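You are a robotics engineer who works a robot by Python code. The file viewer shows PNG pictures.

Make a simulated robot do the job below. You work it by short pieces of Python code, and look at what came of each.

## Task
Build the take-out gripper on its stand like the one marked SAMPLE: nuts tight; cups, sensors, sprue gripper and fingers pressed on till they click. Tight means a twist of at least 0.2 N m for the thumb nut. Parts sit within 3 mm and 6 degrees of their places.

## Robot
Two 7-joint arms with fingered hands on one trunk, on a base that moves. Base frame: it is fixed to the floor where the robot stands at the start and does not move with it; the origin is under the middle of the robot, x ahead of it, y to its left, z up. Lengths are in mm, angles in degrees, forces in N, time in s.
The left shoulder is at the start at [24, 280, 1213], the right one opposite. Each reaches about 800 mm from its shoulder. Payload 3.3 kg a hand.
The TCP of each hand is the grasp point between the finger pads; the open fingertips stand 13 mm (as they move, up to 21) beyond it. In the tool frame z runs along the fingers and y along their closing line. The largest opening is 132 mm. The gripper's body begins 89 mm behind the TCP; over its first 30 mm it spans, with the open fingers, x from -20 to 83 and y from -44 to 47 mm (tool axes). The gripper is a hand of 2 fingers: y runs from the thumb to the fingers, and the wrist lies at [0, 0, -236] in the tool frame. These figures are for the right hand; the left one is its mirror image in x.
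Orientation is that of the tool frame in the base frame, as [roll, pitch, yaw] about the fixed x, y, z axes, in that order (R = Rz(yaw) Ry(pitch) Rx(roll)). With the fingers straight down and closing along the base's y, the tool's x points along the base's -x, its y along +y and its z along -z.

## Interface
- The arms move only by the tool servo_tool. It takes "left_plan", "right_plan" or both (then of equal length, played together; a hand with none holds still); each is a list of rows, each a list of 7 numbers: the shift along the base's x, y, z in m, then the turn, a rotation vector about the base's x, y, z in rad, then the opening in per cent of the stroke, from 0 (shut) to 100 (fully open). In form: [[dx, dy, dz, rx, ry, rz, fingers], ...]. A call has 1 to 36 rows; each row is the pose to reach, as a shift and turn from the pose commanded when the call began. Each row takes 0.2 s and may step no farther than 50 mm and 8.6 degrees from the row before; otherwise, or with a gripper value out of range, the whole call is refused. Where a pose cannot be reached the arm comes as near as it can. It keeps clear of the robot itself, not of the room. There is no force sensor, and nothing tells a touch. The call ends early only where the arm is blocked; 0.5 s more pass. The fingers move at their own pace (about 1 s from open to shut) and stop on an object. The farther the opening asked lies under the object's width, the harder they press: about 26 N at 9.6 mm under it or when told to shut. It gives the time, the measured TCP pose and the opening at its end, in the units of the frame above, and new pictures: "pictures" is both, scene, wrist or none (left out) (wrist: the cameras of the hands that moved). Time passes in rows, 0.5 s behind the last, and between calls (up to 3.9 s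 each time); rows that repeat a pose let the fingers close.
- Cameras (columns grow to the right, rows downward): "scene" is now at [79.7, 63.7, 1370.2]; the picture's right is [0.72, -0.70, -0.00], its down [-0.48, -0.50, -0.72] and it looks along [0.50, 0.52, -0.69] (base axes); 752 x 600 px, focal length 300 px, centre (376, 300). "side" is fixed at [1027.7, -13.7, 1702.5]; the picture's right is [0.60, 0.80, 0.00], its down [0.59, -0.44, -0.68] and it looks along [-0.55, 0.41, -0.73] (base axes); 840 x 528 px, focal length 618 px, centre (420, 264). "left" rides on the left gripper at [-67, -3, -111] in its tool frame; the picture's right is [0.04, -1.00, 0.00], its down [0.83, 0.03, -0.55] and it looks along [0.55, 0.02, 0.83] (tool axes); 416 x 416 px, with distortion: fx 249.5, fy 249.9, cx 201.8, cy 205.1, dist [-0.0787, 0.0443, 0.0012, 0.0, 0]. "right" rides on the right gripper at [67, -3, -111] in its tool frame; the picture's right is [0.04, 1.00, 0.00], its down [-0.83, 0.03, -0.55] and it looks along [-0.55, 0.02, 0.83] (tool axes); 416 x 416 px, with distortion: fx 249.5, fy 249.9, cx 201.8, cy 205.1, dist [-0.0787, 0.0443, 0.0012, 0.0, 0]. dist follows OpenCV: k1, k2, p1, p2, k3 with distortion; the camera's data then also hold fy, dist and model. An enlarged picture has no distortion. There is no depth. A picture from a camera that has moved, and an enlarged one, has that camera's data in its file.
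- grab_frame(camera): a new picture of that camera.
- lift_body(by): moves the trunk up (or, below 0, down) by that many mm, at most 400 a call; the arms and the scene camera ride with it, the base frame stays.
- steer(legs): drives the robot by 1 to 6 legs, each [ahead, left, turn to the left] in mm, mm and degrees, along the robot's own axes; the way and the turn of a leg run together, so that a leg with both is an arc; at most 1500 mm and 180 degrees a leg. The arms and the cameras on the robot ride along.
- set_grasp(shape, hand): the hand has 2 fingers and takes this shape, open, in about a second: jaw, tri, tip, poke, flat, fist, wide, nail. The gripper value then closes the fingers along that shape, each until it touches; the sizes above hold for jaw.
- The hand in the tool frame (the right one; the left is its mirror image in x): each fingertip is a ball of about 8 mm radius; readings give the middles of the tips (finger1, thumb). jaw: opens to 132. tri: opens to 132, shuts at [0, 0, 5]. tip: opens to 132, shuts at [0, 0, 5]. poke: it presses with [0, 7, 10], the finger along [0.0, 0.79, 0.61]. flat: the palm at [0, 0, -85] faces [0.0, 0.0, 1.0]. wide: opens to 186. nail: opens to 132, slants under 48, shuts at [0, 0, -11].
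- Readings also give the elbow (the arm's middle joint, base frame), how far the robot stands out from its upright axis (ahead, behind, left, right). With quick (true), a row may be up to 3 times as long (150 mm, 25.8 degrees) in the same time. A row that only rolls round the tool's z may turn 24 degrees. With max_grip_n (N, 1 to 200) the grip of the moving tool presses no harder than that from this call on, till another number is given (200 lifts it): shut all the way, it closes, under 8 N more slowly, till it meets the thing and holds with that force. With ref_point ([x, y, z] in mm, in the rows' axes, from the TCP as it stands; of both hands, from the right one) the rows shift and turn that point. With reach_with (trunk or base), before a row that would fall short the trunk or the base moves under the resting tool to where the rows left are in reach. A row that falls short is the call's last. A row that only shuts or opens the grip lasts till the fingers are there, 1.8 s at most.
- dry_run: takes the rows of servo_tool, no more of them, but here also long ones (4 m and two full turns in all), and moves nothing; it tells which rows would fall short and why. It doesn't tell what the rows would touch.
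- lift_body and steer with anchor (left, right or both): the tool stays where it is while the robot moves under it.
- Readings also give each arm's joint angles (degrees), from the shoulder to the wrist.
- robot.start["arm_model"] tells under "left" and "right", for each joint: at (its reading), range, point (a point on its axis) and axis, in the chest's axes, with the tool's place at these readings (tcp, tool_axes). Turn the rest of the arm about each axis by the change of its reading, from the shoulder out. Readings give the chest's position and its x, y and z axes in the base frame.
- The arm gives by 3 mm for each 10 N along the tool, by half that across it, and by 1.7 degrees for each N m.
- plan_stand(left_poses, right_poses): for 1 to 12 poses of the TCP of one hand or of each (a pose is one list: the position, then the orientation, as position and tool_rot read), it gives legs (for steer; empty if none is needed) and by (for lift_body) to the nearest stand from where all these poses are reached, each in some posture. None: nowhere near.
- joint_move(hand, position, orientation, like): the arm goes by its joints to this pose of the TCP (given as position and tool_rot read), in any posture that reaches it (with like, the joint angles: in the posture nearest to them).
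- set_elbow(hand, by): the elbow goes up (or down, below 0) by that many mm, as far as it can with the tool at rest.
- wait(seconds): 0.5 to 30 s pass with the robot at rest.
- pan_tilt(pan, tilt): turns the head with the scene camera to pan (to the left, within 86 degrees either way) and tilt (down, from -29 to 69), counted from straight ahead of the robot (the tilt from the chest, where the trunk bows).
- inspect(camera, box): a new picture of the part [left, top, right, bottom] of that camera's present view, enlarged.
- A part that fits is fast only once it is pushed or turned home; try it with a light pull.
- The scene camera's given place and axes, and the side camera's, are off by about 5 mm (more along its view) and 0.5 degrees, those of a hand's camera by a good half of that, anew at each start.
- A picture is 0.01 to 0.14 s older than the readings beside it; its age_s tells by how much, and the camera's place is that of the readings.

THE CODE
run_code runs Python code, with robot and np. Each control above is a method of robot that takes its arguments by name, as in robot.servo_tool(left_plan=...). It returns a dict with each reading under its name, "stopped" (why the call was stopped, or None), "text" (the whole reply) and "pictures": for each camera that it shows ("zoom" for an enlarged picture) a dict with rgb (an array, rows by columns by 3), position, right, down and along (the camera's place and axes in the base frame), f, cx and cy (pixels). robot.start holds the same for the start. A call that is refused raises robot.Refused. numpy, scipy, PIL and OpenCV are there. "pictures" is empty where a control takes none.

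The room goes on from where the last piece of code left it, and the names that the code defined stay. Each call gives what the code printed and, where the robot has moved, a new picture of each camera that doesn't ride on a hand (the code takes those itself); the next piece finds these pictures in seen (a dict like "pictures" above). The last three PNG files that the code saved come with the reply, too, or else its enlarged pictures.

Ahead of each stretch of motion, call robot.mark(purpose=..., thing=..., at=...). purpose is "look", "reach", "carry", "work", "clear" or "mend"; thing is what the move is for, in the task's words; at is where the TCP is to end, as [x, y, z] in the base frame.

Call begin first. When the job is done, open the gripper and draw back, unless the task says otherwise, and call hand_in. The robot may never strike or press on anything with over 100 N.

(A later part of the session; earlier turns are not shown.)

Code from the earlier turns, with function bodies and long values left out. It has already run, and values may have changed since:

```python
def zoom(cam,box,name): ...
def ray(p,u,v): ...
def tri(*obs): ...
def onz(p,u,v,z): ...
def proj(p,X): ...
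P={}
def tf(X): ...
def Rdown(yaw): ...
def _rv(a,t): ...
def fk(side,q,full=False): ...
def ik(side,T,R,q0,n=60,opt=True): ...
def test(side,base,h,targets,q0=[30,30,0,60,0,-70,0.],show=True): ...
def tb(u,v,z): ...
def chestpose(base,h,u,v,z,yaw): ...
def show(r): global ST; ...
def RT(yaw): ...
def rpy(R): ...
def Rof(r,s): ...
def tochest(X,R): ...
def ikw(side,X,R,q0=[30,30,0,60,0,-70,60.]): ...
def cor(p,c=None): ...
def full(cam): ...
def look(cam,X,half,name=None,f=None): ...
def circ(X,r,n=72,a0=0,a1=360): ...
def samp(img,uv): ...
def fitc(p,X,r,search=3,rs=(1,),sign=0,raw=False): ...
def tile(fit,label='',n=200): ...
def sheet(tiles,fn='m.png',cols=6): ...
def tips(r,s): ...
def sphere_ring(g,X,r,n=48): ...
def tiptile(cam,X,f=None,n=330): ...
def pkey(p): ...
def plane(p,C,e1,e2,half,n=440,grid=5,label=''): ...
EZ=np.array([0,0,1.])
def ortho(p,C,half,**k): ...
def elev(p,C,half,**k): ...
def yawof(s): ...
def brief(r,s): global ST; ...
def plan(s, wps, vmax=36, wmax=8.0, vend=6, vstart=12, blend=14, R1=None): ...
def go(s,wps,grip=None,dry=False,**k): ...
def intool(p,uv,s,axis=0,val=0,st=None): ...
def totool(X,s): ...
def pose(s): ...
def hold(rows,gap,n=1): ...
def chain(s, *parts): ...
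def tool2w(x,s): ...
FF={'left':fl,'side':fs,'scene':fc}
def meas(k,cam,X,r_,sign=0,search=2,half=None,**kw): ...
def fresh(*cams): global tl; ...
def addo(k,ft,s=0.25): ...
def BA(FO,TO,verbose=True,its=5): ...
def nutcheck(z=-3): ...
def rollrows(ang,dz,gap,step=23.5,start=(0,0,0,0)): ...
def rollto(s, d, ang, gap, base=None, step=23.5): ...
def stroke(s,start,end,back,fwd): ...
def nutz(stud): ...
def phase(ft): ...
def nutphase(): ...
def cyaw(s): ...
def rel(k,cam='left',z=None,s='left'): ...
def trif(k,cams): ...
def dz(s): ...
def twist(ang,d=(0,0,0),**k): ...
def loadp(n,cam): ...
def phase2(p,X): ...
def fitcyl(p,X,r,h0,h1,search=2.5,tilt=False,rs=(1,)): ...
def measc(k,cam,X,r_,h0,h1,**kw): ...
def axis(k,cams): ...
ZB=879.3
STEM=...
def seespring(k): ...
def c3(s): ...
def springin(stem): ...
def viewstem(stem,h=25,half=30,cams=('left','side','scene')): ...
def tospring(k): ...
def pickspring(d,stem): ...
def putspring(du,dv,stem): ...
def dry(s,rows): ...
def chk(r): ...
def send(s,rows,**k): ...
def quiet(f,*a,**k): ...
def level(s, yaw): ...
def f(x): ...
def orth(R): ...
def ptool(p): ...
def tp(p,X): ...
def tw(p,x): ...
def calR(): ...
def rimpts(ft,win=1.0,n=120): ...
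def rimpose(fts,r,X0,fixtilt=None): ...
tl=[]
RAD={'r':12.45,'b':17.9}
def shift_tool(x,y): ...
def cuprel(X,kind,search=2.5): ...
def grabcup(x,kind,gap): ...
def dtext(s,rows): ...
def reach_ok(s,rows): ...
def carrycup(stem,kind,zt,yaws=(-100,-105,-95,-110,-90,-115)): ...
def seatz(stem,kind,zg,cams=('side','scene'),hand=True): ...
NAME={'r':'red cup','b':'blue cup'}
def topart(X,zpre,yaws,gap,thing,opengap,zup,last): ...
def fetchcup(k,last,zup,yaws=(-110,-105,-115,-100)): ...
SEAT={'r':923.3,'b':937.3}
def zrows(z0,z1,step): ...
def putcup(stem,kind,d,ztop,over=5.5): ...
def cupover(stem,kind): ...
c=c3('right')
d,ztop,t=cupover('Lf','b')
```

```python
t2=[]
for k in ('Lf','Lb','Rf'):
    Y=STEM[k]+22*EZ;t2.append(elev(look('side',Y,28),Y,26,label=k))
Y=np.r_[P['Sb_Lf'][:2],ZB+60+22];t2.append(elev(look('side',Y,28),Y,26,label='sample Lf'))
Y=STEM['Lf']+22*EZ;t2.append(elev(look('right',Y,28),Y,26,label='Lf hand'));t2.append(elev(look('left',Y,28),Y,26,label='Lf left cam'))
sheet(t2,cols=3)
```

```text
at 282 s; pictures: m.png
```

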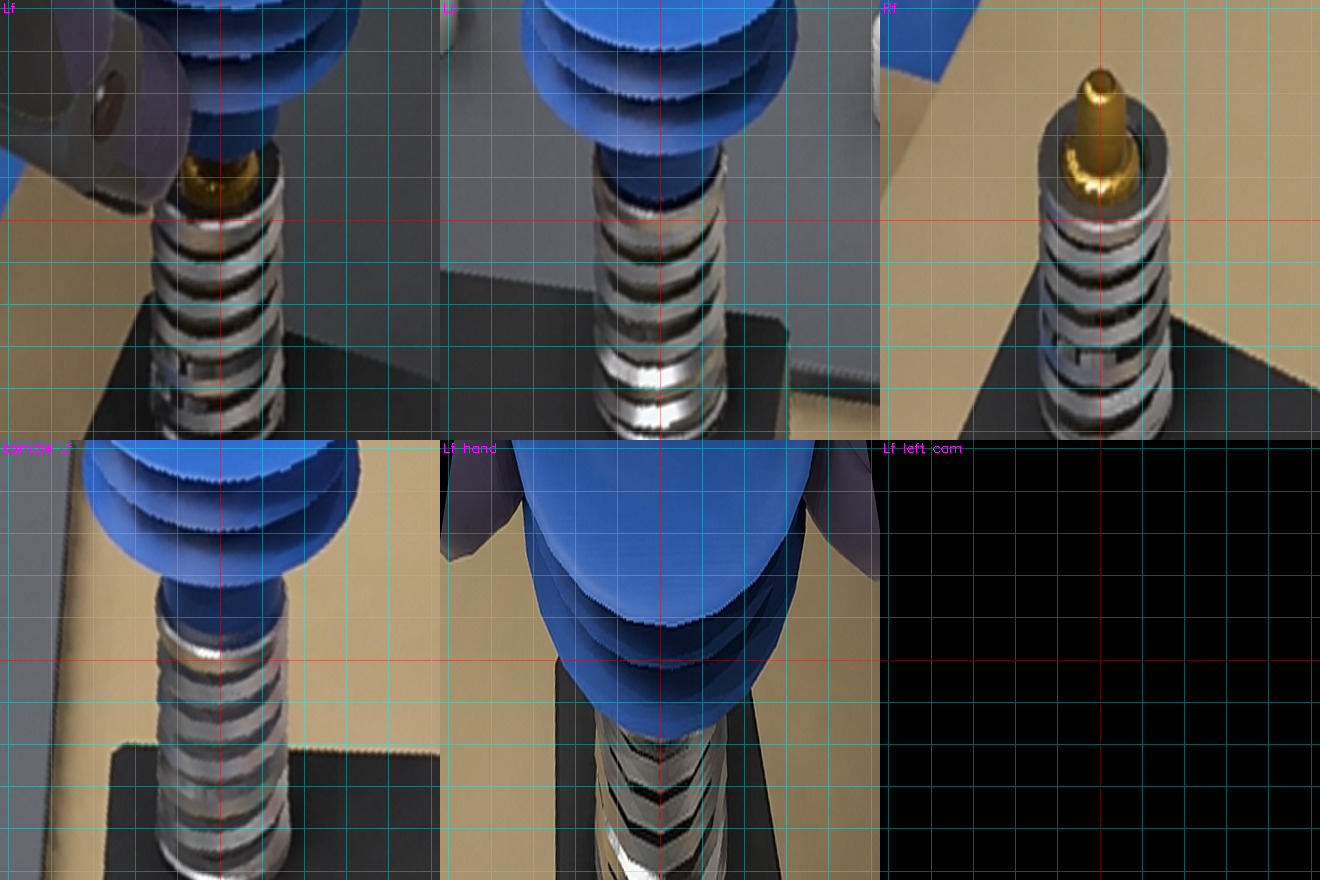

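```python
c=c3('right');send('right',zrows(c[2],942.5,4),max_grip_n=10)
d,ztop,t=cupover('Lf','b');c=c3('right');zs=c[2]-(ztop-937.0);print('zs',zs)
go('right',[(c[0]+d[0]*.7,c[1]+d[1]*.7,c[2]-3,0,0),(c[0]+d[0]*.7,c[1]+d[1]*.7,zs+3,0,0)],vmax=4,vstart=3,vend=3,blend=1)
send('right',[[0,0,0,0,0,0,0]]+zrows(zs+3,zs-10,2.2),max_grip_n=200)
o=seatz('Lf','b',937)
```

```text
t 283.3 stop None right [588.8  405.74 943.5 ] yaw -100.3 tilt [ 0.2 -0.1] gap 26.8 tips [[0.8, 21.0, 5.4], [-0.1, -22.2, 5.3]] q [   5   -3  -36   98    0 -104  155]
   cmd [590.3 405.2 942.5] meas-cmd [-1.5   0.54  1.  ] rot [-0.13 -0.18 -0.3 ]
cup in tool [ 0.14 -0.08 -7.61] tilt [ 0.33 -0.21] (0.029, 109)
hand cam: stem - neck -0.95 along [0.17 0.99] stem s -1.22 r 7.57
   side [590.26 404.24 950.74] r 17.91 (0.099, 72)
   scene [589.55 404.91 950.74] r 17.83 (0.106, 65)
top [589.96 405.04 950.14] neck [589.79 405.14 921.84] move [-0.54  0.27] res [ 0.1  0.3  0.2 -0.3 -0.  -0.1 -1.6 -1.2 -0.6  0.2] cams ['side', 'scene']
zs 929.3583212573262
t 284.2 stop None right [588.94 406.55 931.3 ] yaw -100.3 tilt [ 0.1 -0.2] gap 26.8 tips [[0.8, 21.0, 5.4], [-0.1, -22.2, 5.3]] q [   5   -3  -36   96    0 -102  155]
   cmd [589.92 405.39 932.36] meas-cmd [-0.98  1.17 -1.06] rot [-0.21 -0.06 -0.3 ]
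t 286.0 stop None right [589.94 405.34 927.2 ] yaw -100.3 tilt [ 0.3 -0.1] gap 27.7 tips [[0.0, 20.6, 4.4], [0.3, -20.1, 4.2]] q [   5   -3  -36   94    0 -100  154]
   cmd [589.92 405.39 919.36] meas-cmd [ 0.01 -0.05  7.84] rot [-0.05 -0.3  -0.3 ]
cup in tool [  0.04   0.65 -10.16] tilt [ 0.08 -0.08] (0.028, 118)
   side top z on the stem axis 937.05 off 0.04 (0.1, 73)
   scene top z on the stem axis 938.15 off 0.19 (0.142, 54)
at 286 s; pictures: scene, side, m.png
```

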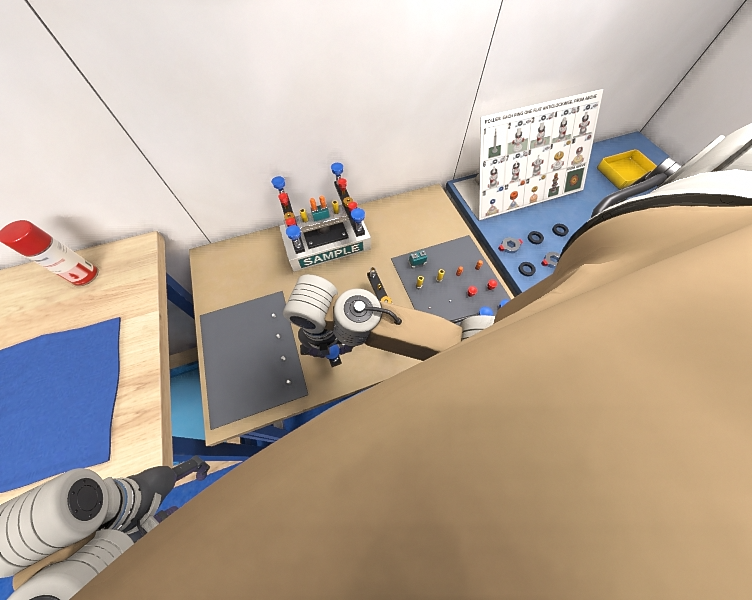

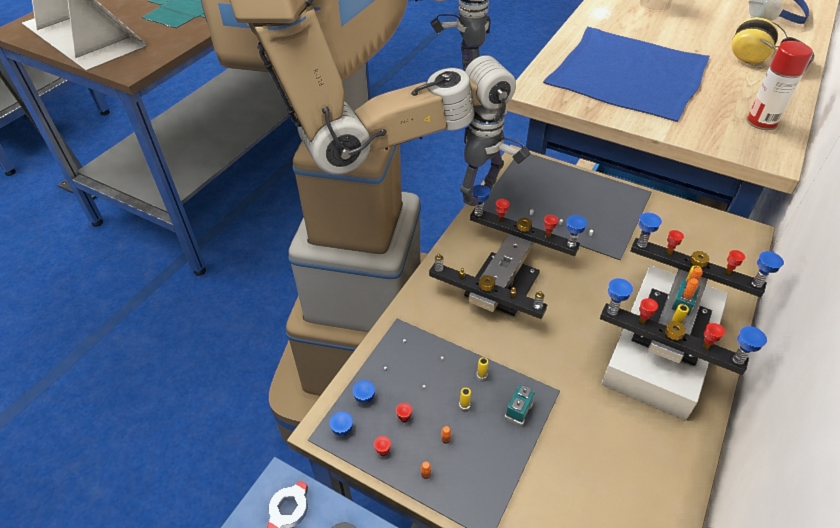

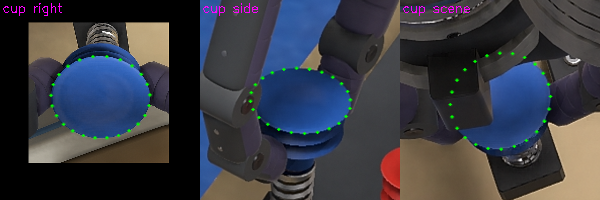

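```python
send('right',zrows(zs-10,zs+2.3,3),max_grip_n=5)
o=seatz('Lf','b',937.5)
```

```text
t 287.4 stop None right [589.52 405.64 930.4 ] yaw -100.3 tilt [ 0.1 -0.2] gap 26.5 tips [[-0.3, 21.9, 5.5], [-0.6, -21.7, 5.0]] q [   5   -3  -37   95    1 -101  154]
   cmd [589.92 405.39 931.66] meas-cmd [-0.4   0.25 -1.26] rot [-0.21 -0.06 -0.3 ]
cup in tool [-0.22  0.03 -7.17] tilt [0.1 0. ] (0.032, 115)
   side top z on the stem axis 937.08 off 0.07 (0.084, 76)
   scene top z on the stem axis 938.11 off 0.19 (0.129, 55)
at 287 s; pictures: scene, side, m.png
```

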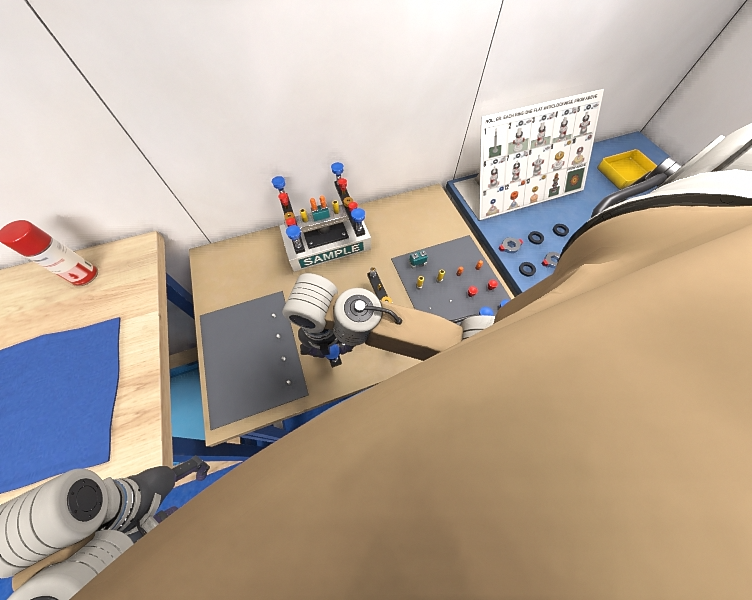

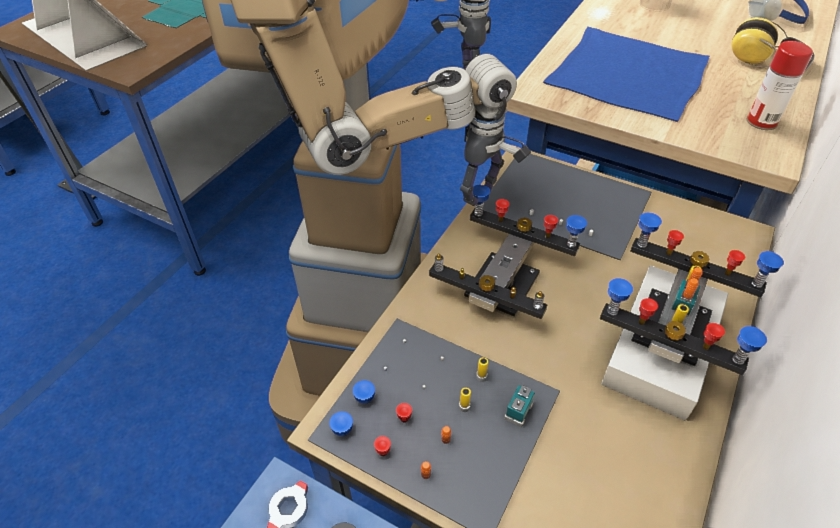

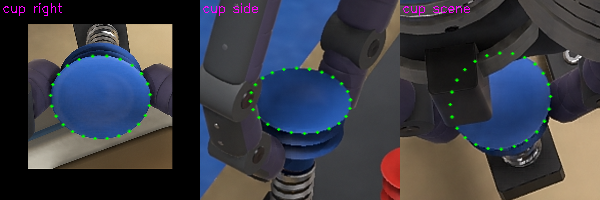

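```python
def putcup(stem,kind,d,ztop,over=9,pull=2.8):
    c=c3('right');zs=c[2]-(ztop-SEAT[kind])
    C,t,x0,e=quiet(cuprel,tw(full('right'),(0.3,0,-6.5)),kind)
    go('right',[(c[0]+d[0],c[1]+d[1],c[2]-3,0,0),(c[0]+d[0],c[1]+d[1],zs+3,0,0)],vmax=4,vstart=3,vend=3,blend=1)
    fresh('right');C,t,x,e=cuprel(tw(FF['right'],x0),kind)
    if x[2]<x0[2]-0.9 or abs(t).max()>4: sheet(tl);raise RuntimeError('the cup met the stem off centre')
    robot.mark(purpose='work',thing=NAME[kind],at=list(tb(c[0]+d[0],c[1]+d[1],zs-over)))
    send('right',[[0,0,0,0,0,0,0]]+zrows(zs+3,zs-over,2.4),max_grip_n=200)
    o=seatz(stem,kind,SEAT[kind])
    if o[0][0]>SEAT[kind]+0.6: raise RuntimeError('not home')
    zs2=zs+o[0][0]-SEAT[kind]
    send('right',zrows(zs-over,zs2+pull,3),max_grip_n=5)
    o2=seatz(stem,kind,SEAT[kind])
    if o2[0][0]>o[0][0]+0.35: raise RuntimeError('came loose')
    C,t,x,e=quiet(cuprel,tw(FF['right'],x0),kind)
    print('HOLDS; a loose cup would stand %.1f higher'%(c3('right')[2]-c[2]+ztop-o2[0][0]))
SEAT={'r':923.2,'b':937.3}
fetchcup('r3','b',958);carrycup('rb','r',940,yaws=(-110,-105,-115,-100));d,ztop,t=cupover('rb','r')
```

```text
t 288.4 stop None right [588.98 406.65 932.8 ] yaw -100.3 tilt [ 0.2 -0.1] gap 47.3 tips [[-0.1, 30.9, 5.0], [-0.1, -31.8, 4.8]] q [   5   -3  -37   96    1 -101  154]
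   cmd [589.92 405.39 931.66] meas-cmd [-0.94  1.26  1.14] rot [-0.13 -0.18 -0.3 ]
t 293.0 stop None right [662.69 -15.11 845.  ] yaw -110.0 tilt [-0.1  0. ] gap 37.3 tips [[0.4, 25.9, 5.5], [-0.7, -26.0, 5.2]] q [  3   1  47  81  10 -84  71]
   cmd [663.81 -14.94 846.  ] meas-cmd [-1.12 -0.17 -1.  ] rot [0.03 0.09 0.  ]
cup in tool [ 0.79 -0.05 13.39] tilt [0.2 0. ] (0.018, 120)
t 295.0 stop None right [664.09 -14.2  827.5 ] yaw -110.0 tilt [-0.1  0.1] gap 19.8 tips [[-0.4, 17.9, 4.9], [-0.3, -15.8, 3.9]] q [  4   2  48  75   9 -79  71]
   cmd [664.29 -15.07 827.31] meas-cmd [-0.2   0.86  0.19] rot [ 0.13  0.06 -0.  ]
t 298.0 stop None right [730.66 243.36 931.3 ] yaw -110.1 tilt [-0.1  0. ] gap 18.7 tips [[-0.4, 17.9, 4.9], [-0.3, -15.8, 3.9]] q [  10    2   -6   90   18 -100  116]
   cmd [731.15 241.68 930.8 ] meas-cmd [-0.49  1.68  0.5 ] rot [ 0.03  0.09 -0.1 ]
cup in tool [ 0.55  1.28 -6.68] tilt [-0.12 -0.54] (0.026, 118)
hand cam: stem - neck 0.45 along [0.31 0.95] stem s 0.55 r 4.37
   side [729.8  242.42 937.85] r 12.49 (0.058, 101)
   scene [730.98 240.81 937.85] r 12.43 (0.087, 88)
top [730.26 241.18 939.38] neck [730.32 241.44 911.08] move [0.84 0.24] res [ 0.2  0.2  0.  -0.4 -0.  -0.2 -0.2  0.6 -0.4 -0.3] cams ['side', 'scene']
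at 298 s; pictures: scene, side, m0.png, m.png
```

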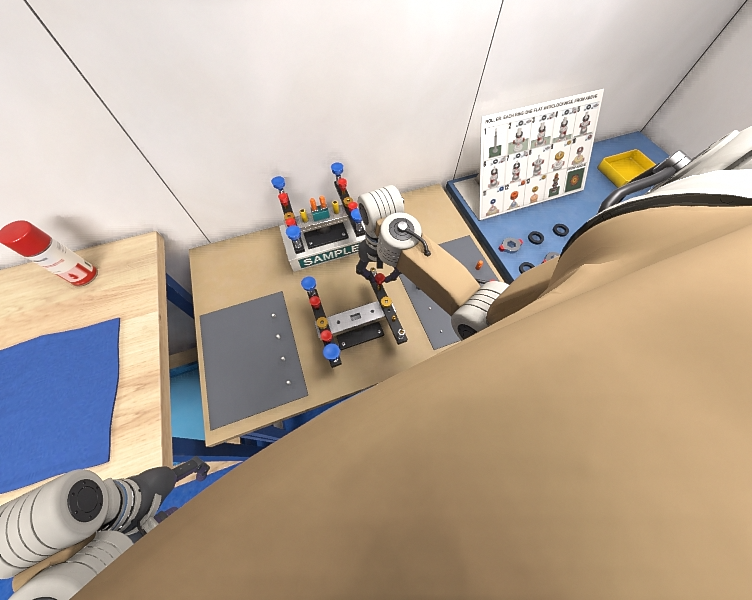

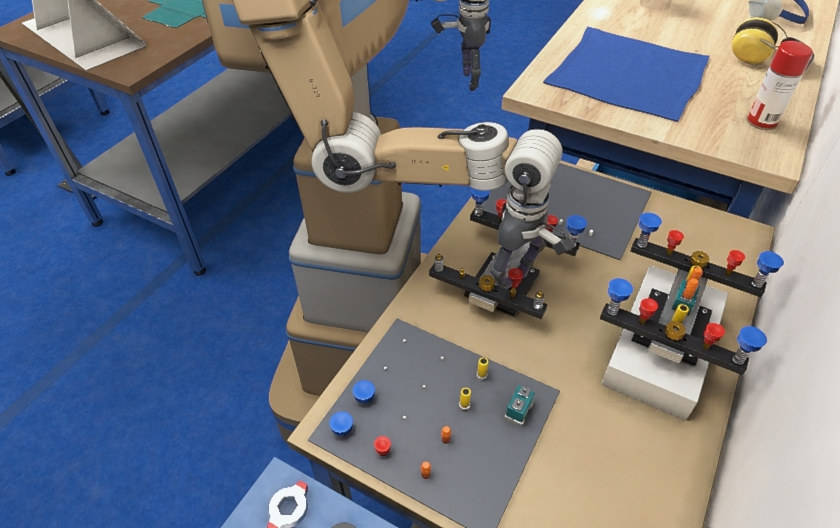

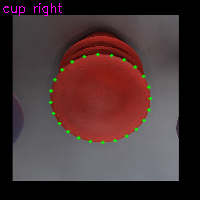

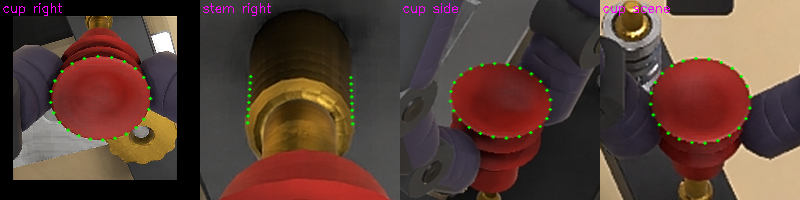

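```python
putcup('rb','r',d,ztop)
```

```text
t 299.0 stop None right [731.45 243.66 917.3 ] yaw -110.0 tilt [-0.1  0. ] gap 18.7 tips [[-0.4, 17.9, 4.9], [-0.3, -15.8, 3.9]] q [ 10   2  -5  87  18 -98 115]
   cmd [731.99 241.92 917.62] meas-cmd [-0.54  1.74 -0.32] rot [0.03 0.09 0.  ]
cup in tool [ 0.55  1.28 -6.7 ] tilt [ 0.03 -0.52] (0.025, 115)
t 300.5 stop None right [732.35 244.69 913.3 ] yaw -110.0 tilt [ 0.2 -0.1] gap 21.3 tips [[-0.8, 17.9, 3.7], [-0.4, -13.4, 3.0]] q [ 11   1  -5  85  18 -96 115]
   cmd [731.99 241.92 905.62] meas-cmd [0.36 2.77 7.68] rot [-0.07 -0.19  0.  ]
cup in tool [ 0.45  2.01 -9.31] tilt [0.23 0.05] (0.024, 117)
   side top z on the stem axis 923.64 off 0.01 (0.063, 94)
   scene top z on the stem axis 923.46 off 0.07 (0.1, 89)
t 302.0 stop None right [730.26 243.21 916.1 ] yaw -109.9 tilt [-0. -0.] gap 17.8 tips [[-0.1, 18.7, 5.4], [1.2, -16.3, 4.7]] q [ 10   2  -5  87  18 -97 115]
   cmd [731.99 241.92 917.86] meas-cmd [-1.73  1.29 -1.76] rot [-0.   0.   0.1]
cup in tool [ 0.57  1.32 -6.35] tilt [-0.01  0.22] (0.019, 119)
   side top z on the stem axis 923.63 off 0.01 (0.068, 94)
   scene top z on the stem axis 923.40 off 0.04 (0.067, 94)
HOLDS; a loose cup would stand 2.8 higher
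at 302 s; pictures: scene, side, m.png
```

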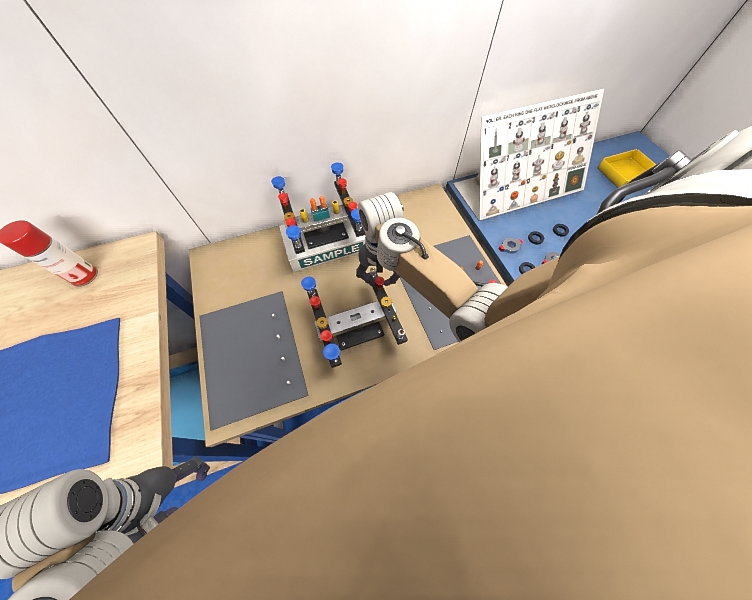

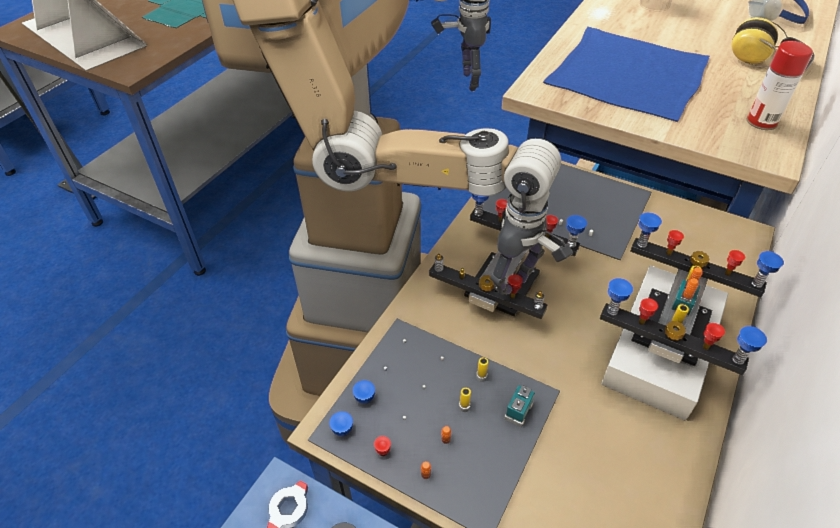

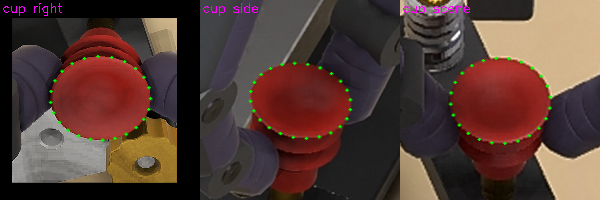

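```python
fetchcup('r4','r',944);carrycup('rf','r',940,yaws=(-110,-105,-115,-100));d,ztop,t=cupover('rf','r')
if abs(d).max()<3 and abs(t).max()<2: putcup('rf','r',d,ztop)
```

```text
t 302.9 stop None right [729.54 243.31 917.8 ] yaw -109.9 tilt [ 0.1 -0. ] gap 35.5 tips [[0.3, 25.8, 5.4], [0.6, -28.1, 5.2]] q [ 10   2  -5  87  18 -97 115]
   cmd [731.99 241.92 917.86] meas-cmd [-2.45  1.39 -0.06] rot [-0.03 -0.09  0.1 ]
t 306.4 stop None right [662.32 -79.14 846.8 ] yaw -109.9 tilt [0.  0.1] gap 35.6 tips [[0.3, 25.8, 5.4], [0.6, -28.1, 5.2]] q [  7   8  57  71  10 -82  61]
   cmd [663.92 -79.77 846.  ] meas-cmd [-1.6   0.63  0.8 ] rot [ 0.09 -0.03  0.1 ]
cup in tool [ 0.73  1.11 13.16] tilt [ 0.17 -0.12] (0.019, 117)
t 308.5 stop None right [663.95 -79.65 826.3 ] yaw -109.9 tilt [0.  0.1] gap 18.7 tips [[-0.3, 17.0, 5.0], [-0.2, -16.2, 4.3]] q [  8   9  58  65  10 -77  60]
   cmd [663.94 -80.95 827.54] meas-cmd [ 0.01  1.3  -1.24] rot [ 0.09 -0.03  0.1 ]
t 311.9 stop None right [635.01 238.93 928.8 ] yaw -109.9 tilt [-0. -0.] gap 18.3 tips [[-0.3, 17.0, 5.0], [-0.2, -16.2, 4.3]] q [  -7    5  -12  110   16 -103  125]
   cmd [635.51 238.87 930.8 ] meas-cmd [-0.5   0.06 -2.  ] rot [-0.   0.   0.1]
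cup in tool [ 2.    1.14 -7.15] tilt [-0.1  -1.04] (0.025, 114)
hand cam: stem - neck 0.54 along [0.32 0.95] stem s 0.28 r 4.54
   side [635.42 239.34 937.05] r 12.54 (0.055, 99)
   scene [636.58 237.28 937.05] r 12.41 (0.1, 75)
top [636.08 237.69 938.93] neck [636.13 238.21 910.63] move [-0.62  0.66] res [ 0.  -0.2 -0.1  0.1 -0.1  0.1  0.4  0.9 -0.5  0. ] cams ['side', 'scene']
t 313.0 stop None right [633.51 239.49 918.9 ] yaw -110.0 tilt [-0. -0.] gap 18.3 tips [[-0.3, 17.0, 5.0], [-0.2, -16.2, 4.3]] q [  -7    4  -12  108   16 -100  124]
   cmd [634.89 239.53 918.07] meas-cmd [-1.38 -0.03  0.83] rot [-0.  0.  0.]
cup in tool [ 1.96  1.19 -7.2 ] tilt [ 0.2  -0.62] (0.026, 109)
t 314.4 stop None right [635.02 240.9  912.7 ] yaw -109.9 tilt [ 0.3 -0.1] gap 18.8 tips [[0.3, 17.1, 4.1], [-0.6, -14.3, 3.6]] q [ -7   4 -12 106  17 -98 124]
   cmd [634.89 239.53 906.07] meas-cmd [0.12 1.37 6.63] rot [-0.1  -0.28  0.1 ]
cup in tool [ 2.24  1.59 -9.28] tilt [-0.08 -0.  ] (0.019, 113)
   side top z on the stem axis 923.60 off 0.07 (0.051, 102)
   scene top z on the stem axis 923.27 off 0.08 (0.094, 77)
t 315.9 stop None right [633.64 240.75 915.8 ] yaw -110.1 tilt [0.  0.1] gap 18.7 tips [[-0.1, 18.1, 4.7], [0.5, -16.1, 5.1]] q [  -7    4  -12  107   17 -100  124]
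   cmd [634.89 239.53 918.28] meas-cmd [-1.26  1.23 -2.48] rot [ 0.09 -0.03 -0.1 ]
cup in tool [ 1.96  1.35 -6.54] tilt [0.16 0.07] (0.022, 112)
   side top z on the stem axis 923.66 off 0.09 (0.059, 103)
   scene top z on the stem axis 923.45 off 0.31 (0.084, 84)
HOLDS; a loose cup would stand 2.7 higher
at 316 s; pictures: scene, side, m0.png, m.png
```

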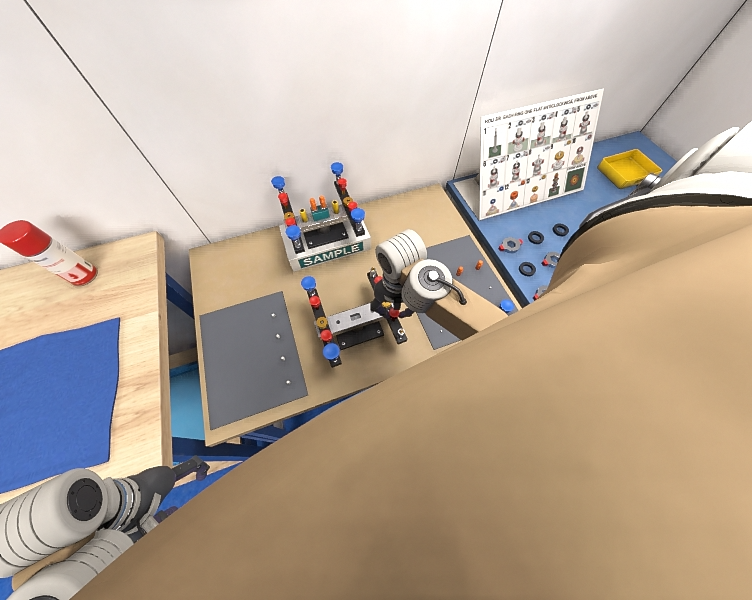

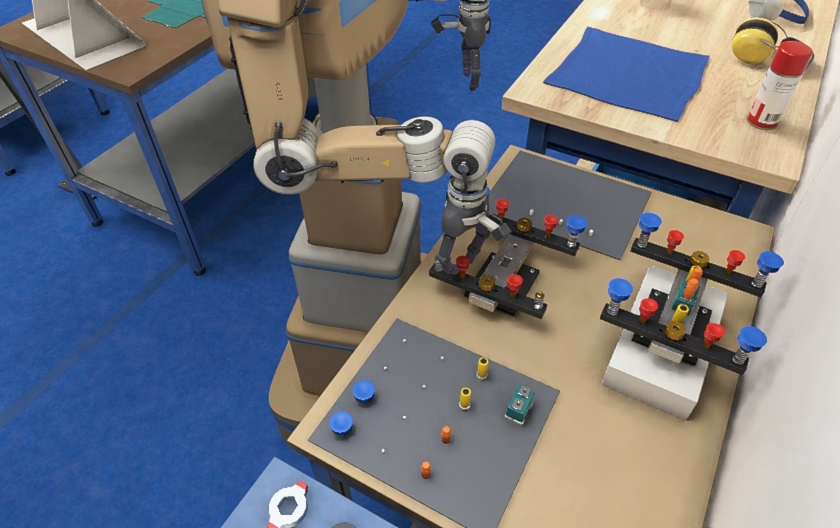

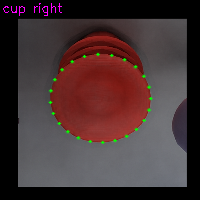

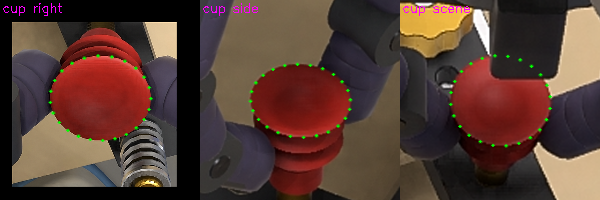

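```python
SEAT={'r':923.4,'b':937.5}
fetchcup('b3','r',944,yaws=(-115,-120,-125,-112));carrycup('Rb','b',958,yaws=(-110,-105,-115,-100));d,ztop,t=cupover('Rb','b')
if abs(d).max()<3 and abs(t).max()<2: putcup('Rb','b',d,ztop)
```

```text
t 317.4 stop None right [634.27 240.69 917.6 ] yaw -110.1 tilt [0.1 0.1] gap 35.8 tips [[-0.8, 26.7, 4.9], [-0.3, -26.7, 5.2]] q [  -7    4  -12  108   17 -100  124]
   cmd [634.89 239.53 918.28] meas-cmd [-0.63  1.16 -0.68] rot [ 0.06 -0.13 -0.1 ]
t 320.4 stop None right [588.5 -13.7 846. ] yaw -115.3 tilt [ 0.1 -0. ] gap 44.5 tips [[0.5, 31.6, 4.9], [0.8, -31.7, 4.8]] q [ -3  -8  54  93  18 -84  60]
   cmd [589.07 -15.15 846.  ] meas-cmd [-0.57  1.45  0.  ] rot [-0.04 -0.09 -0.3 ]
cup in tool [ 1.07  1.06 13.46] tilt [0.2  0.02] (0.033, 120)
t 322.5 stop None right [586.98 -15.64 827.6 ] yaw -115.3 tilt [ 0.1 -0. ] gap 28.8 tips [[0.5, 23.7, 4.7], [0.3, -20.9, 4.7]] q [ -2  -8  57  88  17 -80  59]
   cmd [589.33 -16.44 827.24] meas-cmd [-2.35  0.8   0.36] rot [-0.04 -0.09 -0.3 ]
t 325.9 stop None right [775.38 243.41 943.5 ] yaw -110.1 tilt [-0.1 -0.2] gap 28.4 tips [[0.5, 23.7, 4.7], [0.3, -20.9, 4.7]] q [  20    3   -6   79   26 -100  107]
   cmd [777.  242.8 944.4] meas-cmd [-1.62  0.61 -0.9 ] rot [-0.19  0.07 -0.1 ]
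cup in tool [ 2.    1.64 -7.15] tilt [-0.54 -2.21] (0.03, 116)
hand cam: stem - neck 1.96 along [0.33 0.94] stem s 0.65 r 7.31
   side [776.21 242.22 950.38] r 18.22 (0.069, 88)
   scene [777.05 240.58 950.38] r 17.81 (0.076, 89)
top [776.56 240.82 951.96] neck [776.82 241.91 923.66] move [0.18 0.89] res [-0.1 -0.4 -0.2  0.5  0.1  0.3  1.5  0.7 -0.8  0.6] cams ['side', 'scene']
at 326 s; pictures: scene, side, m0.png, m.png
```

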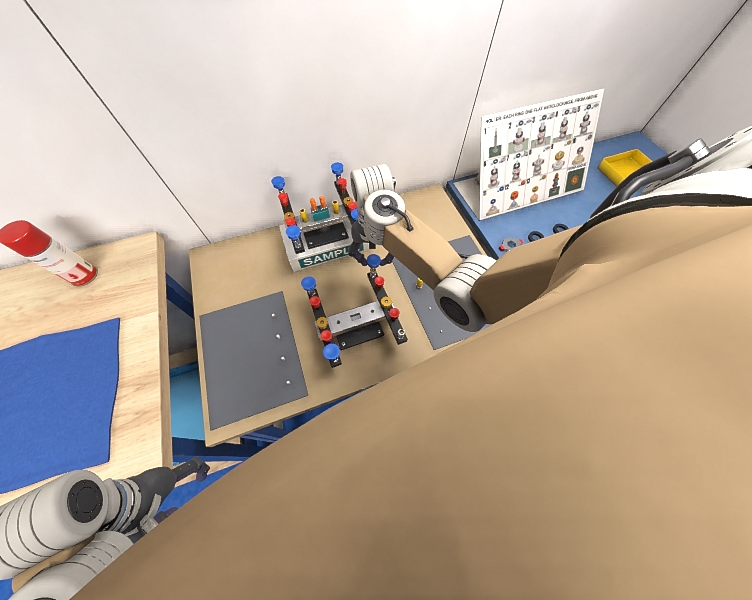

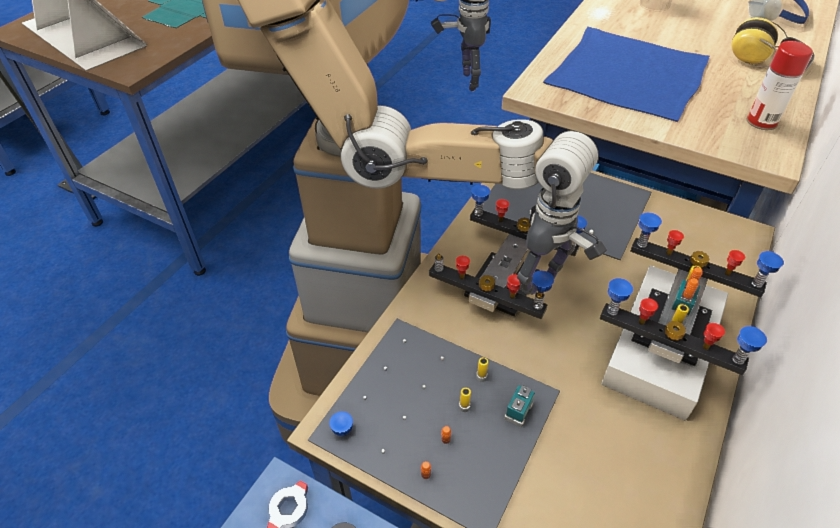

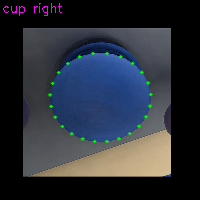

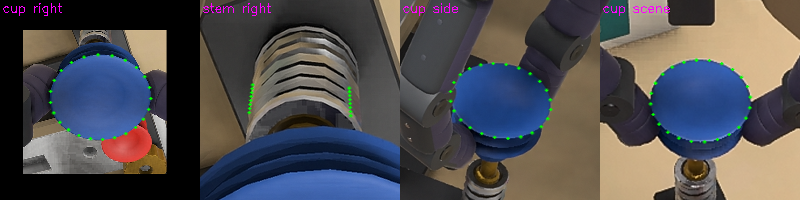

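```python
putcup('Rb','b',d+np.array([0,0.3]),ztop)
```

```text
t 327.0 stop None right [776.36 244.39 932.6 ] yaw -110.2 tilt [ 0.  -0.2] gap 28.3 tips [[0.5, 23.7, 4.7], [0.3, -20.9, 4.7]] q [ 20   2  -5  77  25 -97 107]
   cmd [777.18 243.99 932.94] meas-cmd [-0.81  0.4  -0.34] rot [-0.22 -0.03 -0.2 ]
cup in tool [ 2.03  1.68 -7.17] tilt [-0.29 -2.19] (0.034, 115)
t 328.5 stop None right [775.46 246.77 925.5 ] yaw -110.1 tilt [ 0.1 -0.4] gap 29.0 tips [[-0.3, 21.8, 3.8], [0.2, -18.5, 4.1]] q [ 20   1  -4  75  25 -96 106]
   cmd [777.18 243.99 920.94] meas-cmd [-1.72  2.78  4.56] rot [-0.35 -0.09 -0.1 ]
cup in tool [  2.24   1.47 -10.02] tilt [ 0.07 -0.08] (0.031, 116)
   side top z on the stem axis 937.79 off 0.01 (0.084, 82)
   scene top z on the stem axis 937.02 off 0.18 (0.084, 92)
t 329.8 stop None right [775.83 244.41 930.8 ] yaw -110.1 tilt [-0.1 -0.3] gap 26.5 tips [[0.1, 22.7, 5.3], [0.6, -21.6, 4.9]] q [ 20   2  -5  76  26 -97 107]
   cmd [777.18 243.99 933.03] meas-cmd [-1.35  0.43 -2.23] rot [-0.28  0.1  -0.1 ]
cup in tool [ 2.11  0.83 -6.74] tilt [ 0.28 -0.16] (0.029, 115)
   side top z on the stem axis 937.83 off 0.03 (0.065, 86)
   scene top z on the stem axis 937.55 off 0.11 (0.076, 94)
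HOLDS; a loose cup would stand 2.8 higher
at 330 s; pictures: scene, side, m.png
```

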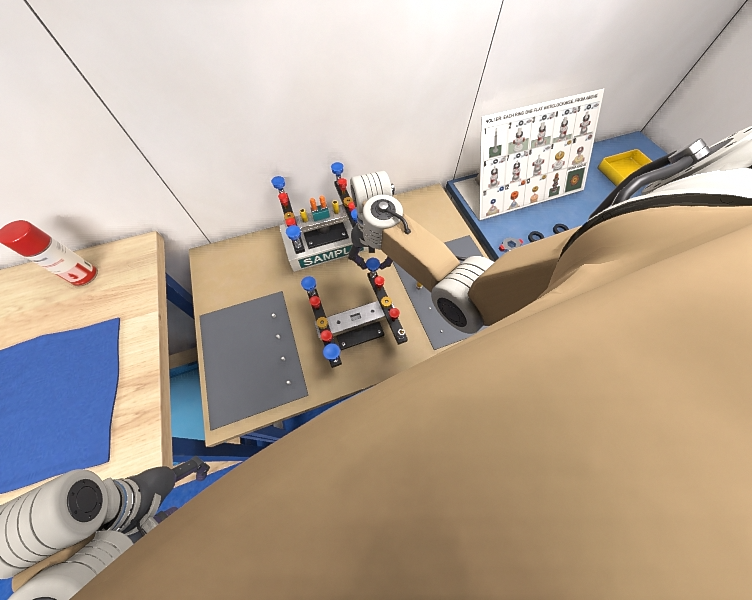

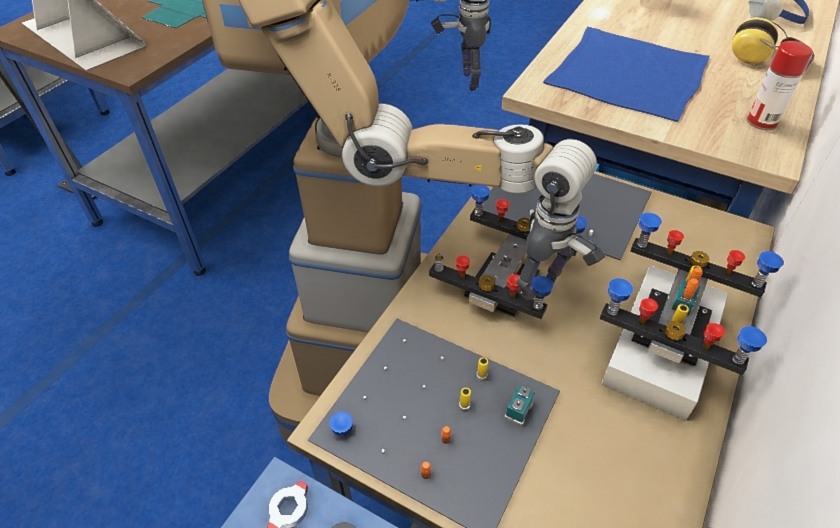

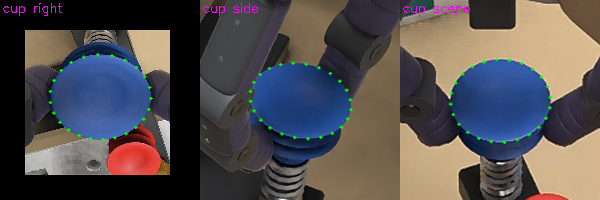

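```python
fetchcup('b4','b',958,yaws=(-110,-115,-105,-100));carrycup('Rf','b',955,yaws=(-110,-105,-115,-100));d,ztop,t=cupover('Rf','b')
if abs(d).max()<3 and abs(t).max()<3: putcup('Rf','b',d,ztop)
```

```text
t 330.9 stop None right [777.22 244.34 932.7 ] yaw -110.2 tilt [ 0.  -0.2] gap 47.5 tips [[-0.2, 30.4, 4.5], [-0.1, -32.6, 4.1]] q [ 20   2  -5  77  26 -97 107]
   cmd [777.18 243.99 933.03] meas-cmd [ 0.04  0.35 -0.33] rot [-0.22 -0.03 -0.2 ]
t 334.6 stop None right [588.35 -78.7  845.3 ] yaw -110.1 tilt [ 0.  -0.2] gap 46.7 tips [[-0.2, 30.4, 4.5], [-0.1, -32.6, 4.1]] q [  2  -1  65  84  17 -84  46]
   cmd [589.18 -79.99 846.  ] meas-cmd [-0.83  1.29 -0.7 ] rot [-0.22 -0.03 -0.1 ]
cup in tool [ 1.39  0.36 12.74] tilt [-0.08  0.05] (0.024, 120)
t 336.9 stop None right [589.47 -79.86 826.4 ] yaw -110.2 tilt [ 0.  -0.2] gap 28.6 tips [[-0.1, 21.9, 5.3], [-0.3, -22.0, 3.1]] q [  3   0  67  79  16 -80  46]
   cmd [590.08 -80.71 827.96] meas-cmd [-0.61  0.85 -1.56] rot [-0.22 -0.03 -0.2 ]
t 340.2 stop None right [587.99 239.37 944.  ] yaw -110.2 tilt [-0.1 -0.3] gap 28.4 tips [[-0.1, 21.9, 5.3], [-0.3, -22.0, 3.1]] q [ -14    8  -16  120   14 -104  133]
   cmd [589.57 237.67 944.4 ] meas-cmd [-1.57  1.7  -0.4 ] rot [-0.28  0.1  -0.2 ]
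cup in tool [ 0.43  0.62 -6.61] tilt [-0.12 -0.89] (0.029, 116)
hand cam: stem - neck 1.03 along [0.33 0.94] stem s 0.35 r 7.84
   side [588.28 238.29 949.96] r 18.01 (0.065, 103)
   scene [589.23 236.67 949.96] r 17.89 (0.096, 75)
top [588.97 236.99 951.44] neck [589.04 237.43 923.14] move [0.53 0.24] res [-0.  -0.2 -0.1  0.1 -0.1  0.   0.9  0.6  0.1  0.2] cams ['side', 'scene']
t 341.1 stop None right [589.1  237.67 933.  ] yaw -110.2 tilt [-0.  -0.3] gap 28.4 tips [[-0.1, 21.9, 5.3], [-0.3, -22.0, 3.1]] q [ -15    8  -16  118   14 -102  132]
   cmd [590.1  237.92 933.46] meas-cmd [-1.   -0.25 -0.46] rot [-0.32  0.01 -0.2 ]
cup in tool [ 0.39  0.62 -6.56] tilt [-0.07 -1.02] (0.028, 117)
t 342.6 stop None right [588.61 238.54 926.7 ] yaw -110.0 tilt [ 0.3 -0.1] gap 29.3 tips [[0.0, 21.4, 4.1], [0.2, -20.1, 3.8]] q [ -15    7  -16  117   14 -101  132]
   cmd [590.1  237.92 921.46] meas-cmd [-1.49  0.63  5.24] rot [-0.1  -0.28  0.  ]
cup in tool [ 0.47  1.05 -9.07] tilt [0.01 0.09] (0.033, 115)
   side top z on the stem axis 937.39 off 0.04 (0.054, 103)
   scene top z on the stem axis 937.57 off 0.15 (0.104, 68)
t 343.8 stop None right [589.77 237.7  931.1 ] yaw -110.0 tilt [ 0.  -0.2] gap 27.3 tips [[0.8, 22.4, 5.1], [-0.2, -21.1, 4.8]] q [ -15    8  -16  118   14 -102  132]
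   cmd [590.1  237.92 933.15] meas-cmd [-0.33 -0.22 -2.05] rot [-0.22 -0.03 -0.  ]
cup in tool [ 0.44  0.13 -5.69] tilt [0.07 0.01] (0.034, 111)
   side top z on the stem axis 937.41 off 0.04 (0.069, 98)
   scene top z on the stem axis 937.85 off 0.18 (0.114, 72)
HOLDS; a loose cup would stand 2.8 higher
at 344 s; pictures: scene, side, m0.png, m.png
```

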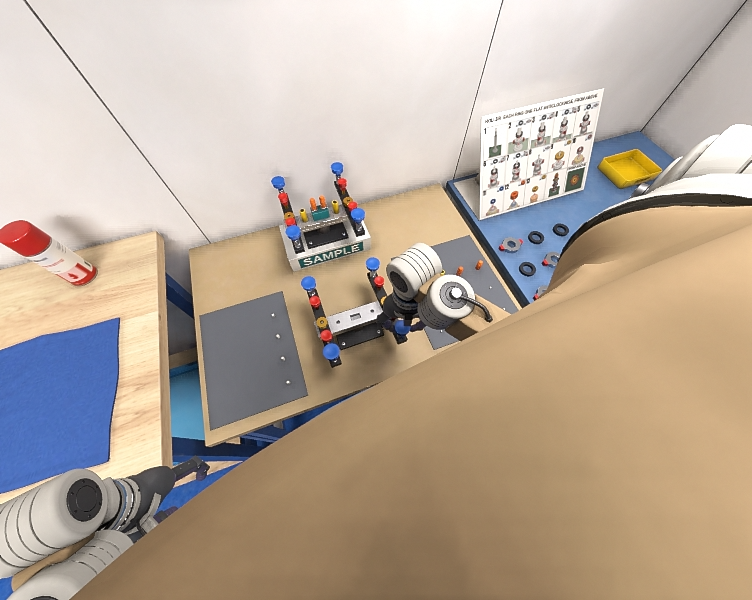

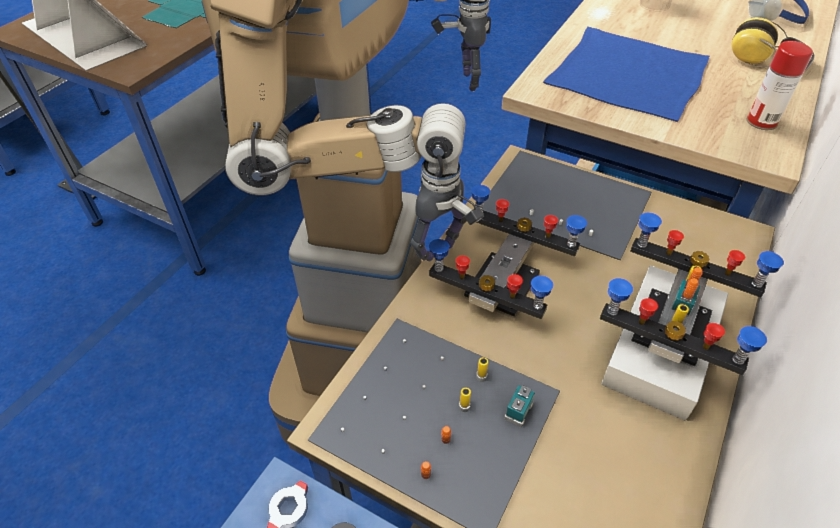

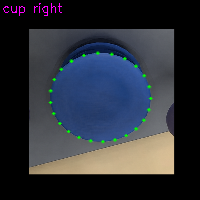

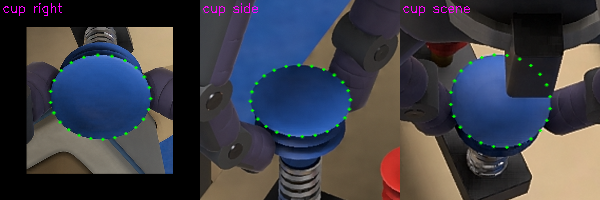

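```python
RAD['s']=5.47;NAME['s']='sensor'
topart(tf(P['s1']),868,(0,-5,5,-10),28,'sensor',46,958,'blue cup')
fresh('right','side','scene');C,t,x,e=cuprel(P['s1'],'s',search=3)
ft=meas('s1','right',P['s1'],5.47,search=3);print(tp(ft['p'],ft['X']))
for k in ('s2',): ft=meas(k,'right',P[k],5.47,search=3);C2,t2_,e2=rimpose([ft],5.47,ft['X']);print(tf(C2-P[k]),t2_,e2)
for k,r_ in (('holeL',5.25),('holeR',5.25)):
    for c in ('side','scene'): meas(k,c,P[k],r_,search=1.5)
sheet(tl);sheet([FF['right']['rgb']],'m2.png')
```

```text
t 344.7 stop None right [589.85 237.88 932.2 ] yaw -110.1 tilt [ 0.1 -0.1] gap 45.4 tips [[0.3, 30.8, 4.6], [0.3, -32.0, 4.2]] q [ -15    8  -16  118   14 -102  132]
   cmd [590.1  237.92 933.15] meas-cmd [-0.25 -0.03 -0.95] rot [-0.13 -0.06 -0.1 ]
t 349.2 stop None right [738.58 114.61 868.3 ] yaw -0.2 tilt [0.  0.1] gap 26.7 tips [[0.2, 21.4, 4.9], [0.8, -21.7, 5.4]] q [  8   4  24  78 -10 -87   4]
   cmd [738.34 114.9  868.  ] meas-cmd [ 0.24 -0.29  0.3 ] rot [ 0.1 -0.  -0.2]
cup in tool [-0.22  0.9  15.28] tilt [-0.03  2.75] (0.017, 120)
s1 right [738.39 116.74 853.79] r 5.57 d [0.05 1.84] tool [ 2.11 -0.19 14.51] sc 13.3
[ 0.1   0.9  14.68]
s2 right [738.64  52.04 853.81] r 5.62 d [0.19 1.94] tool [-62.59   0.28  14.38] sc 14.7
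[0.18 2.1  0.14] [-0.05  2.78] (0.022, 120)
holeL side [681.18 368.04 865.63] r 5.46 d [-1.8  -2.12] tool [253.23 -58.28   3.11] sc 4.4
holeL scene [682.57 370.14 865.63] r 5.14 d [-0.4  -0.01] tool [255.34 -56.89   3.12] sc 13.5
holeR side [684.87 278.33 865.43] r 5.48 d [ 1.45 -0.18] tool [163.53 -54.28   3.15] sc 4.0
holeR scene [682.83 278.37 865.43] r 5.18 d [-0.59 -0.15] tool [163.56 -56.32   3.15] sc 14.5
at 349 s; pictures: scene, side, m.png, m2.png
```

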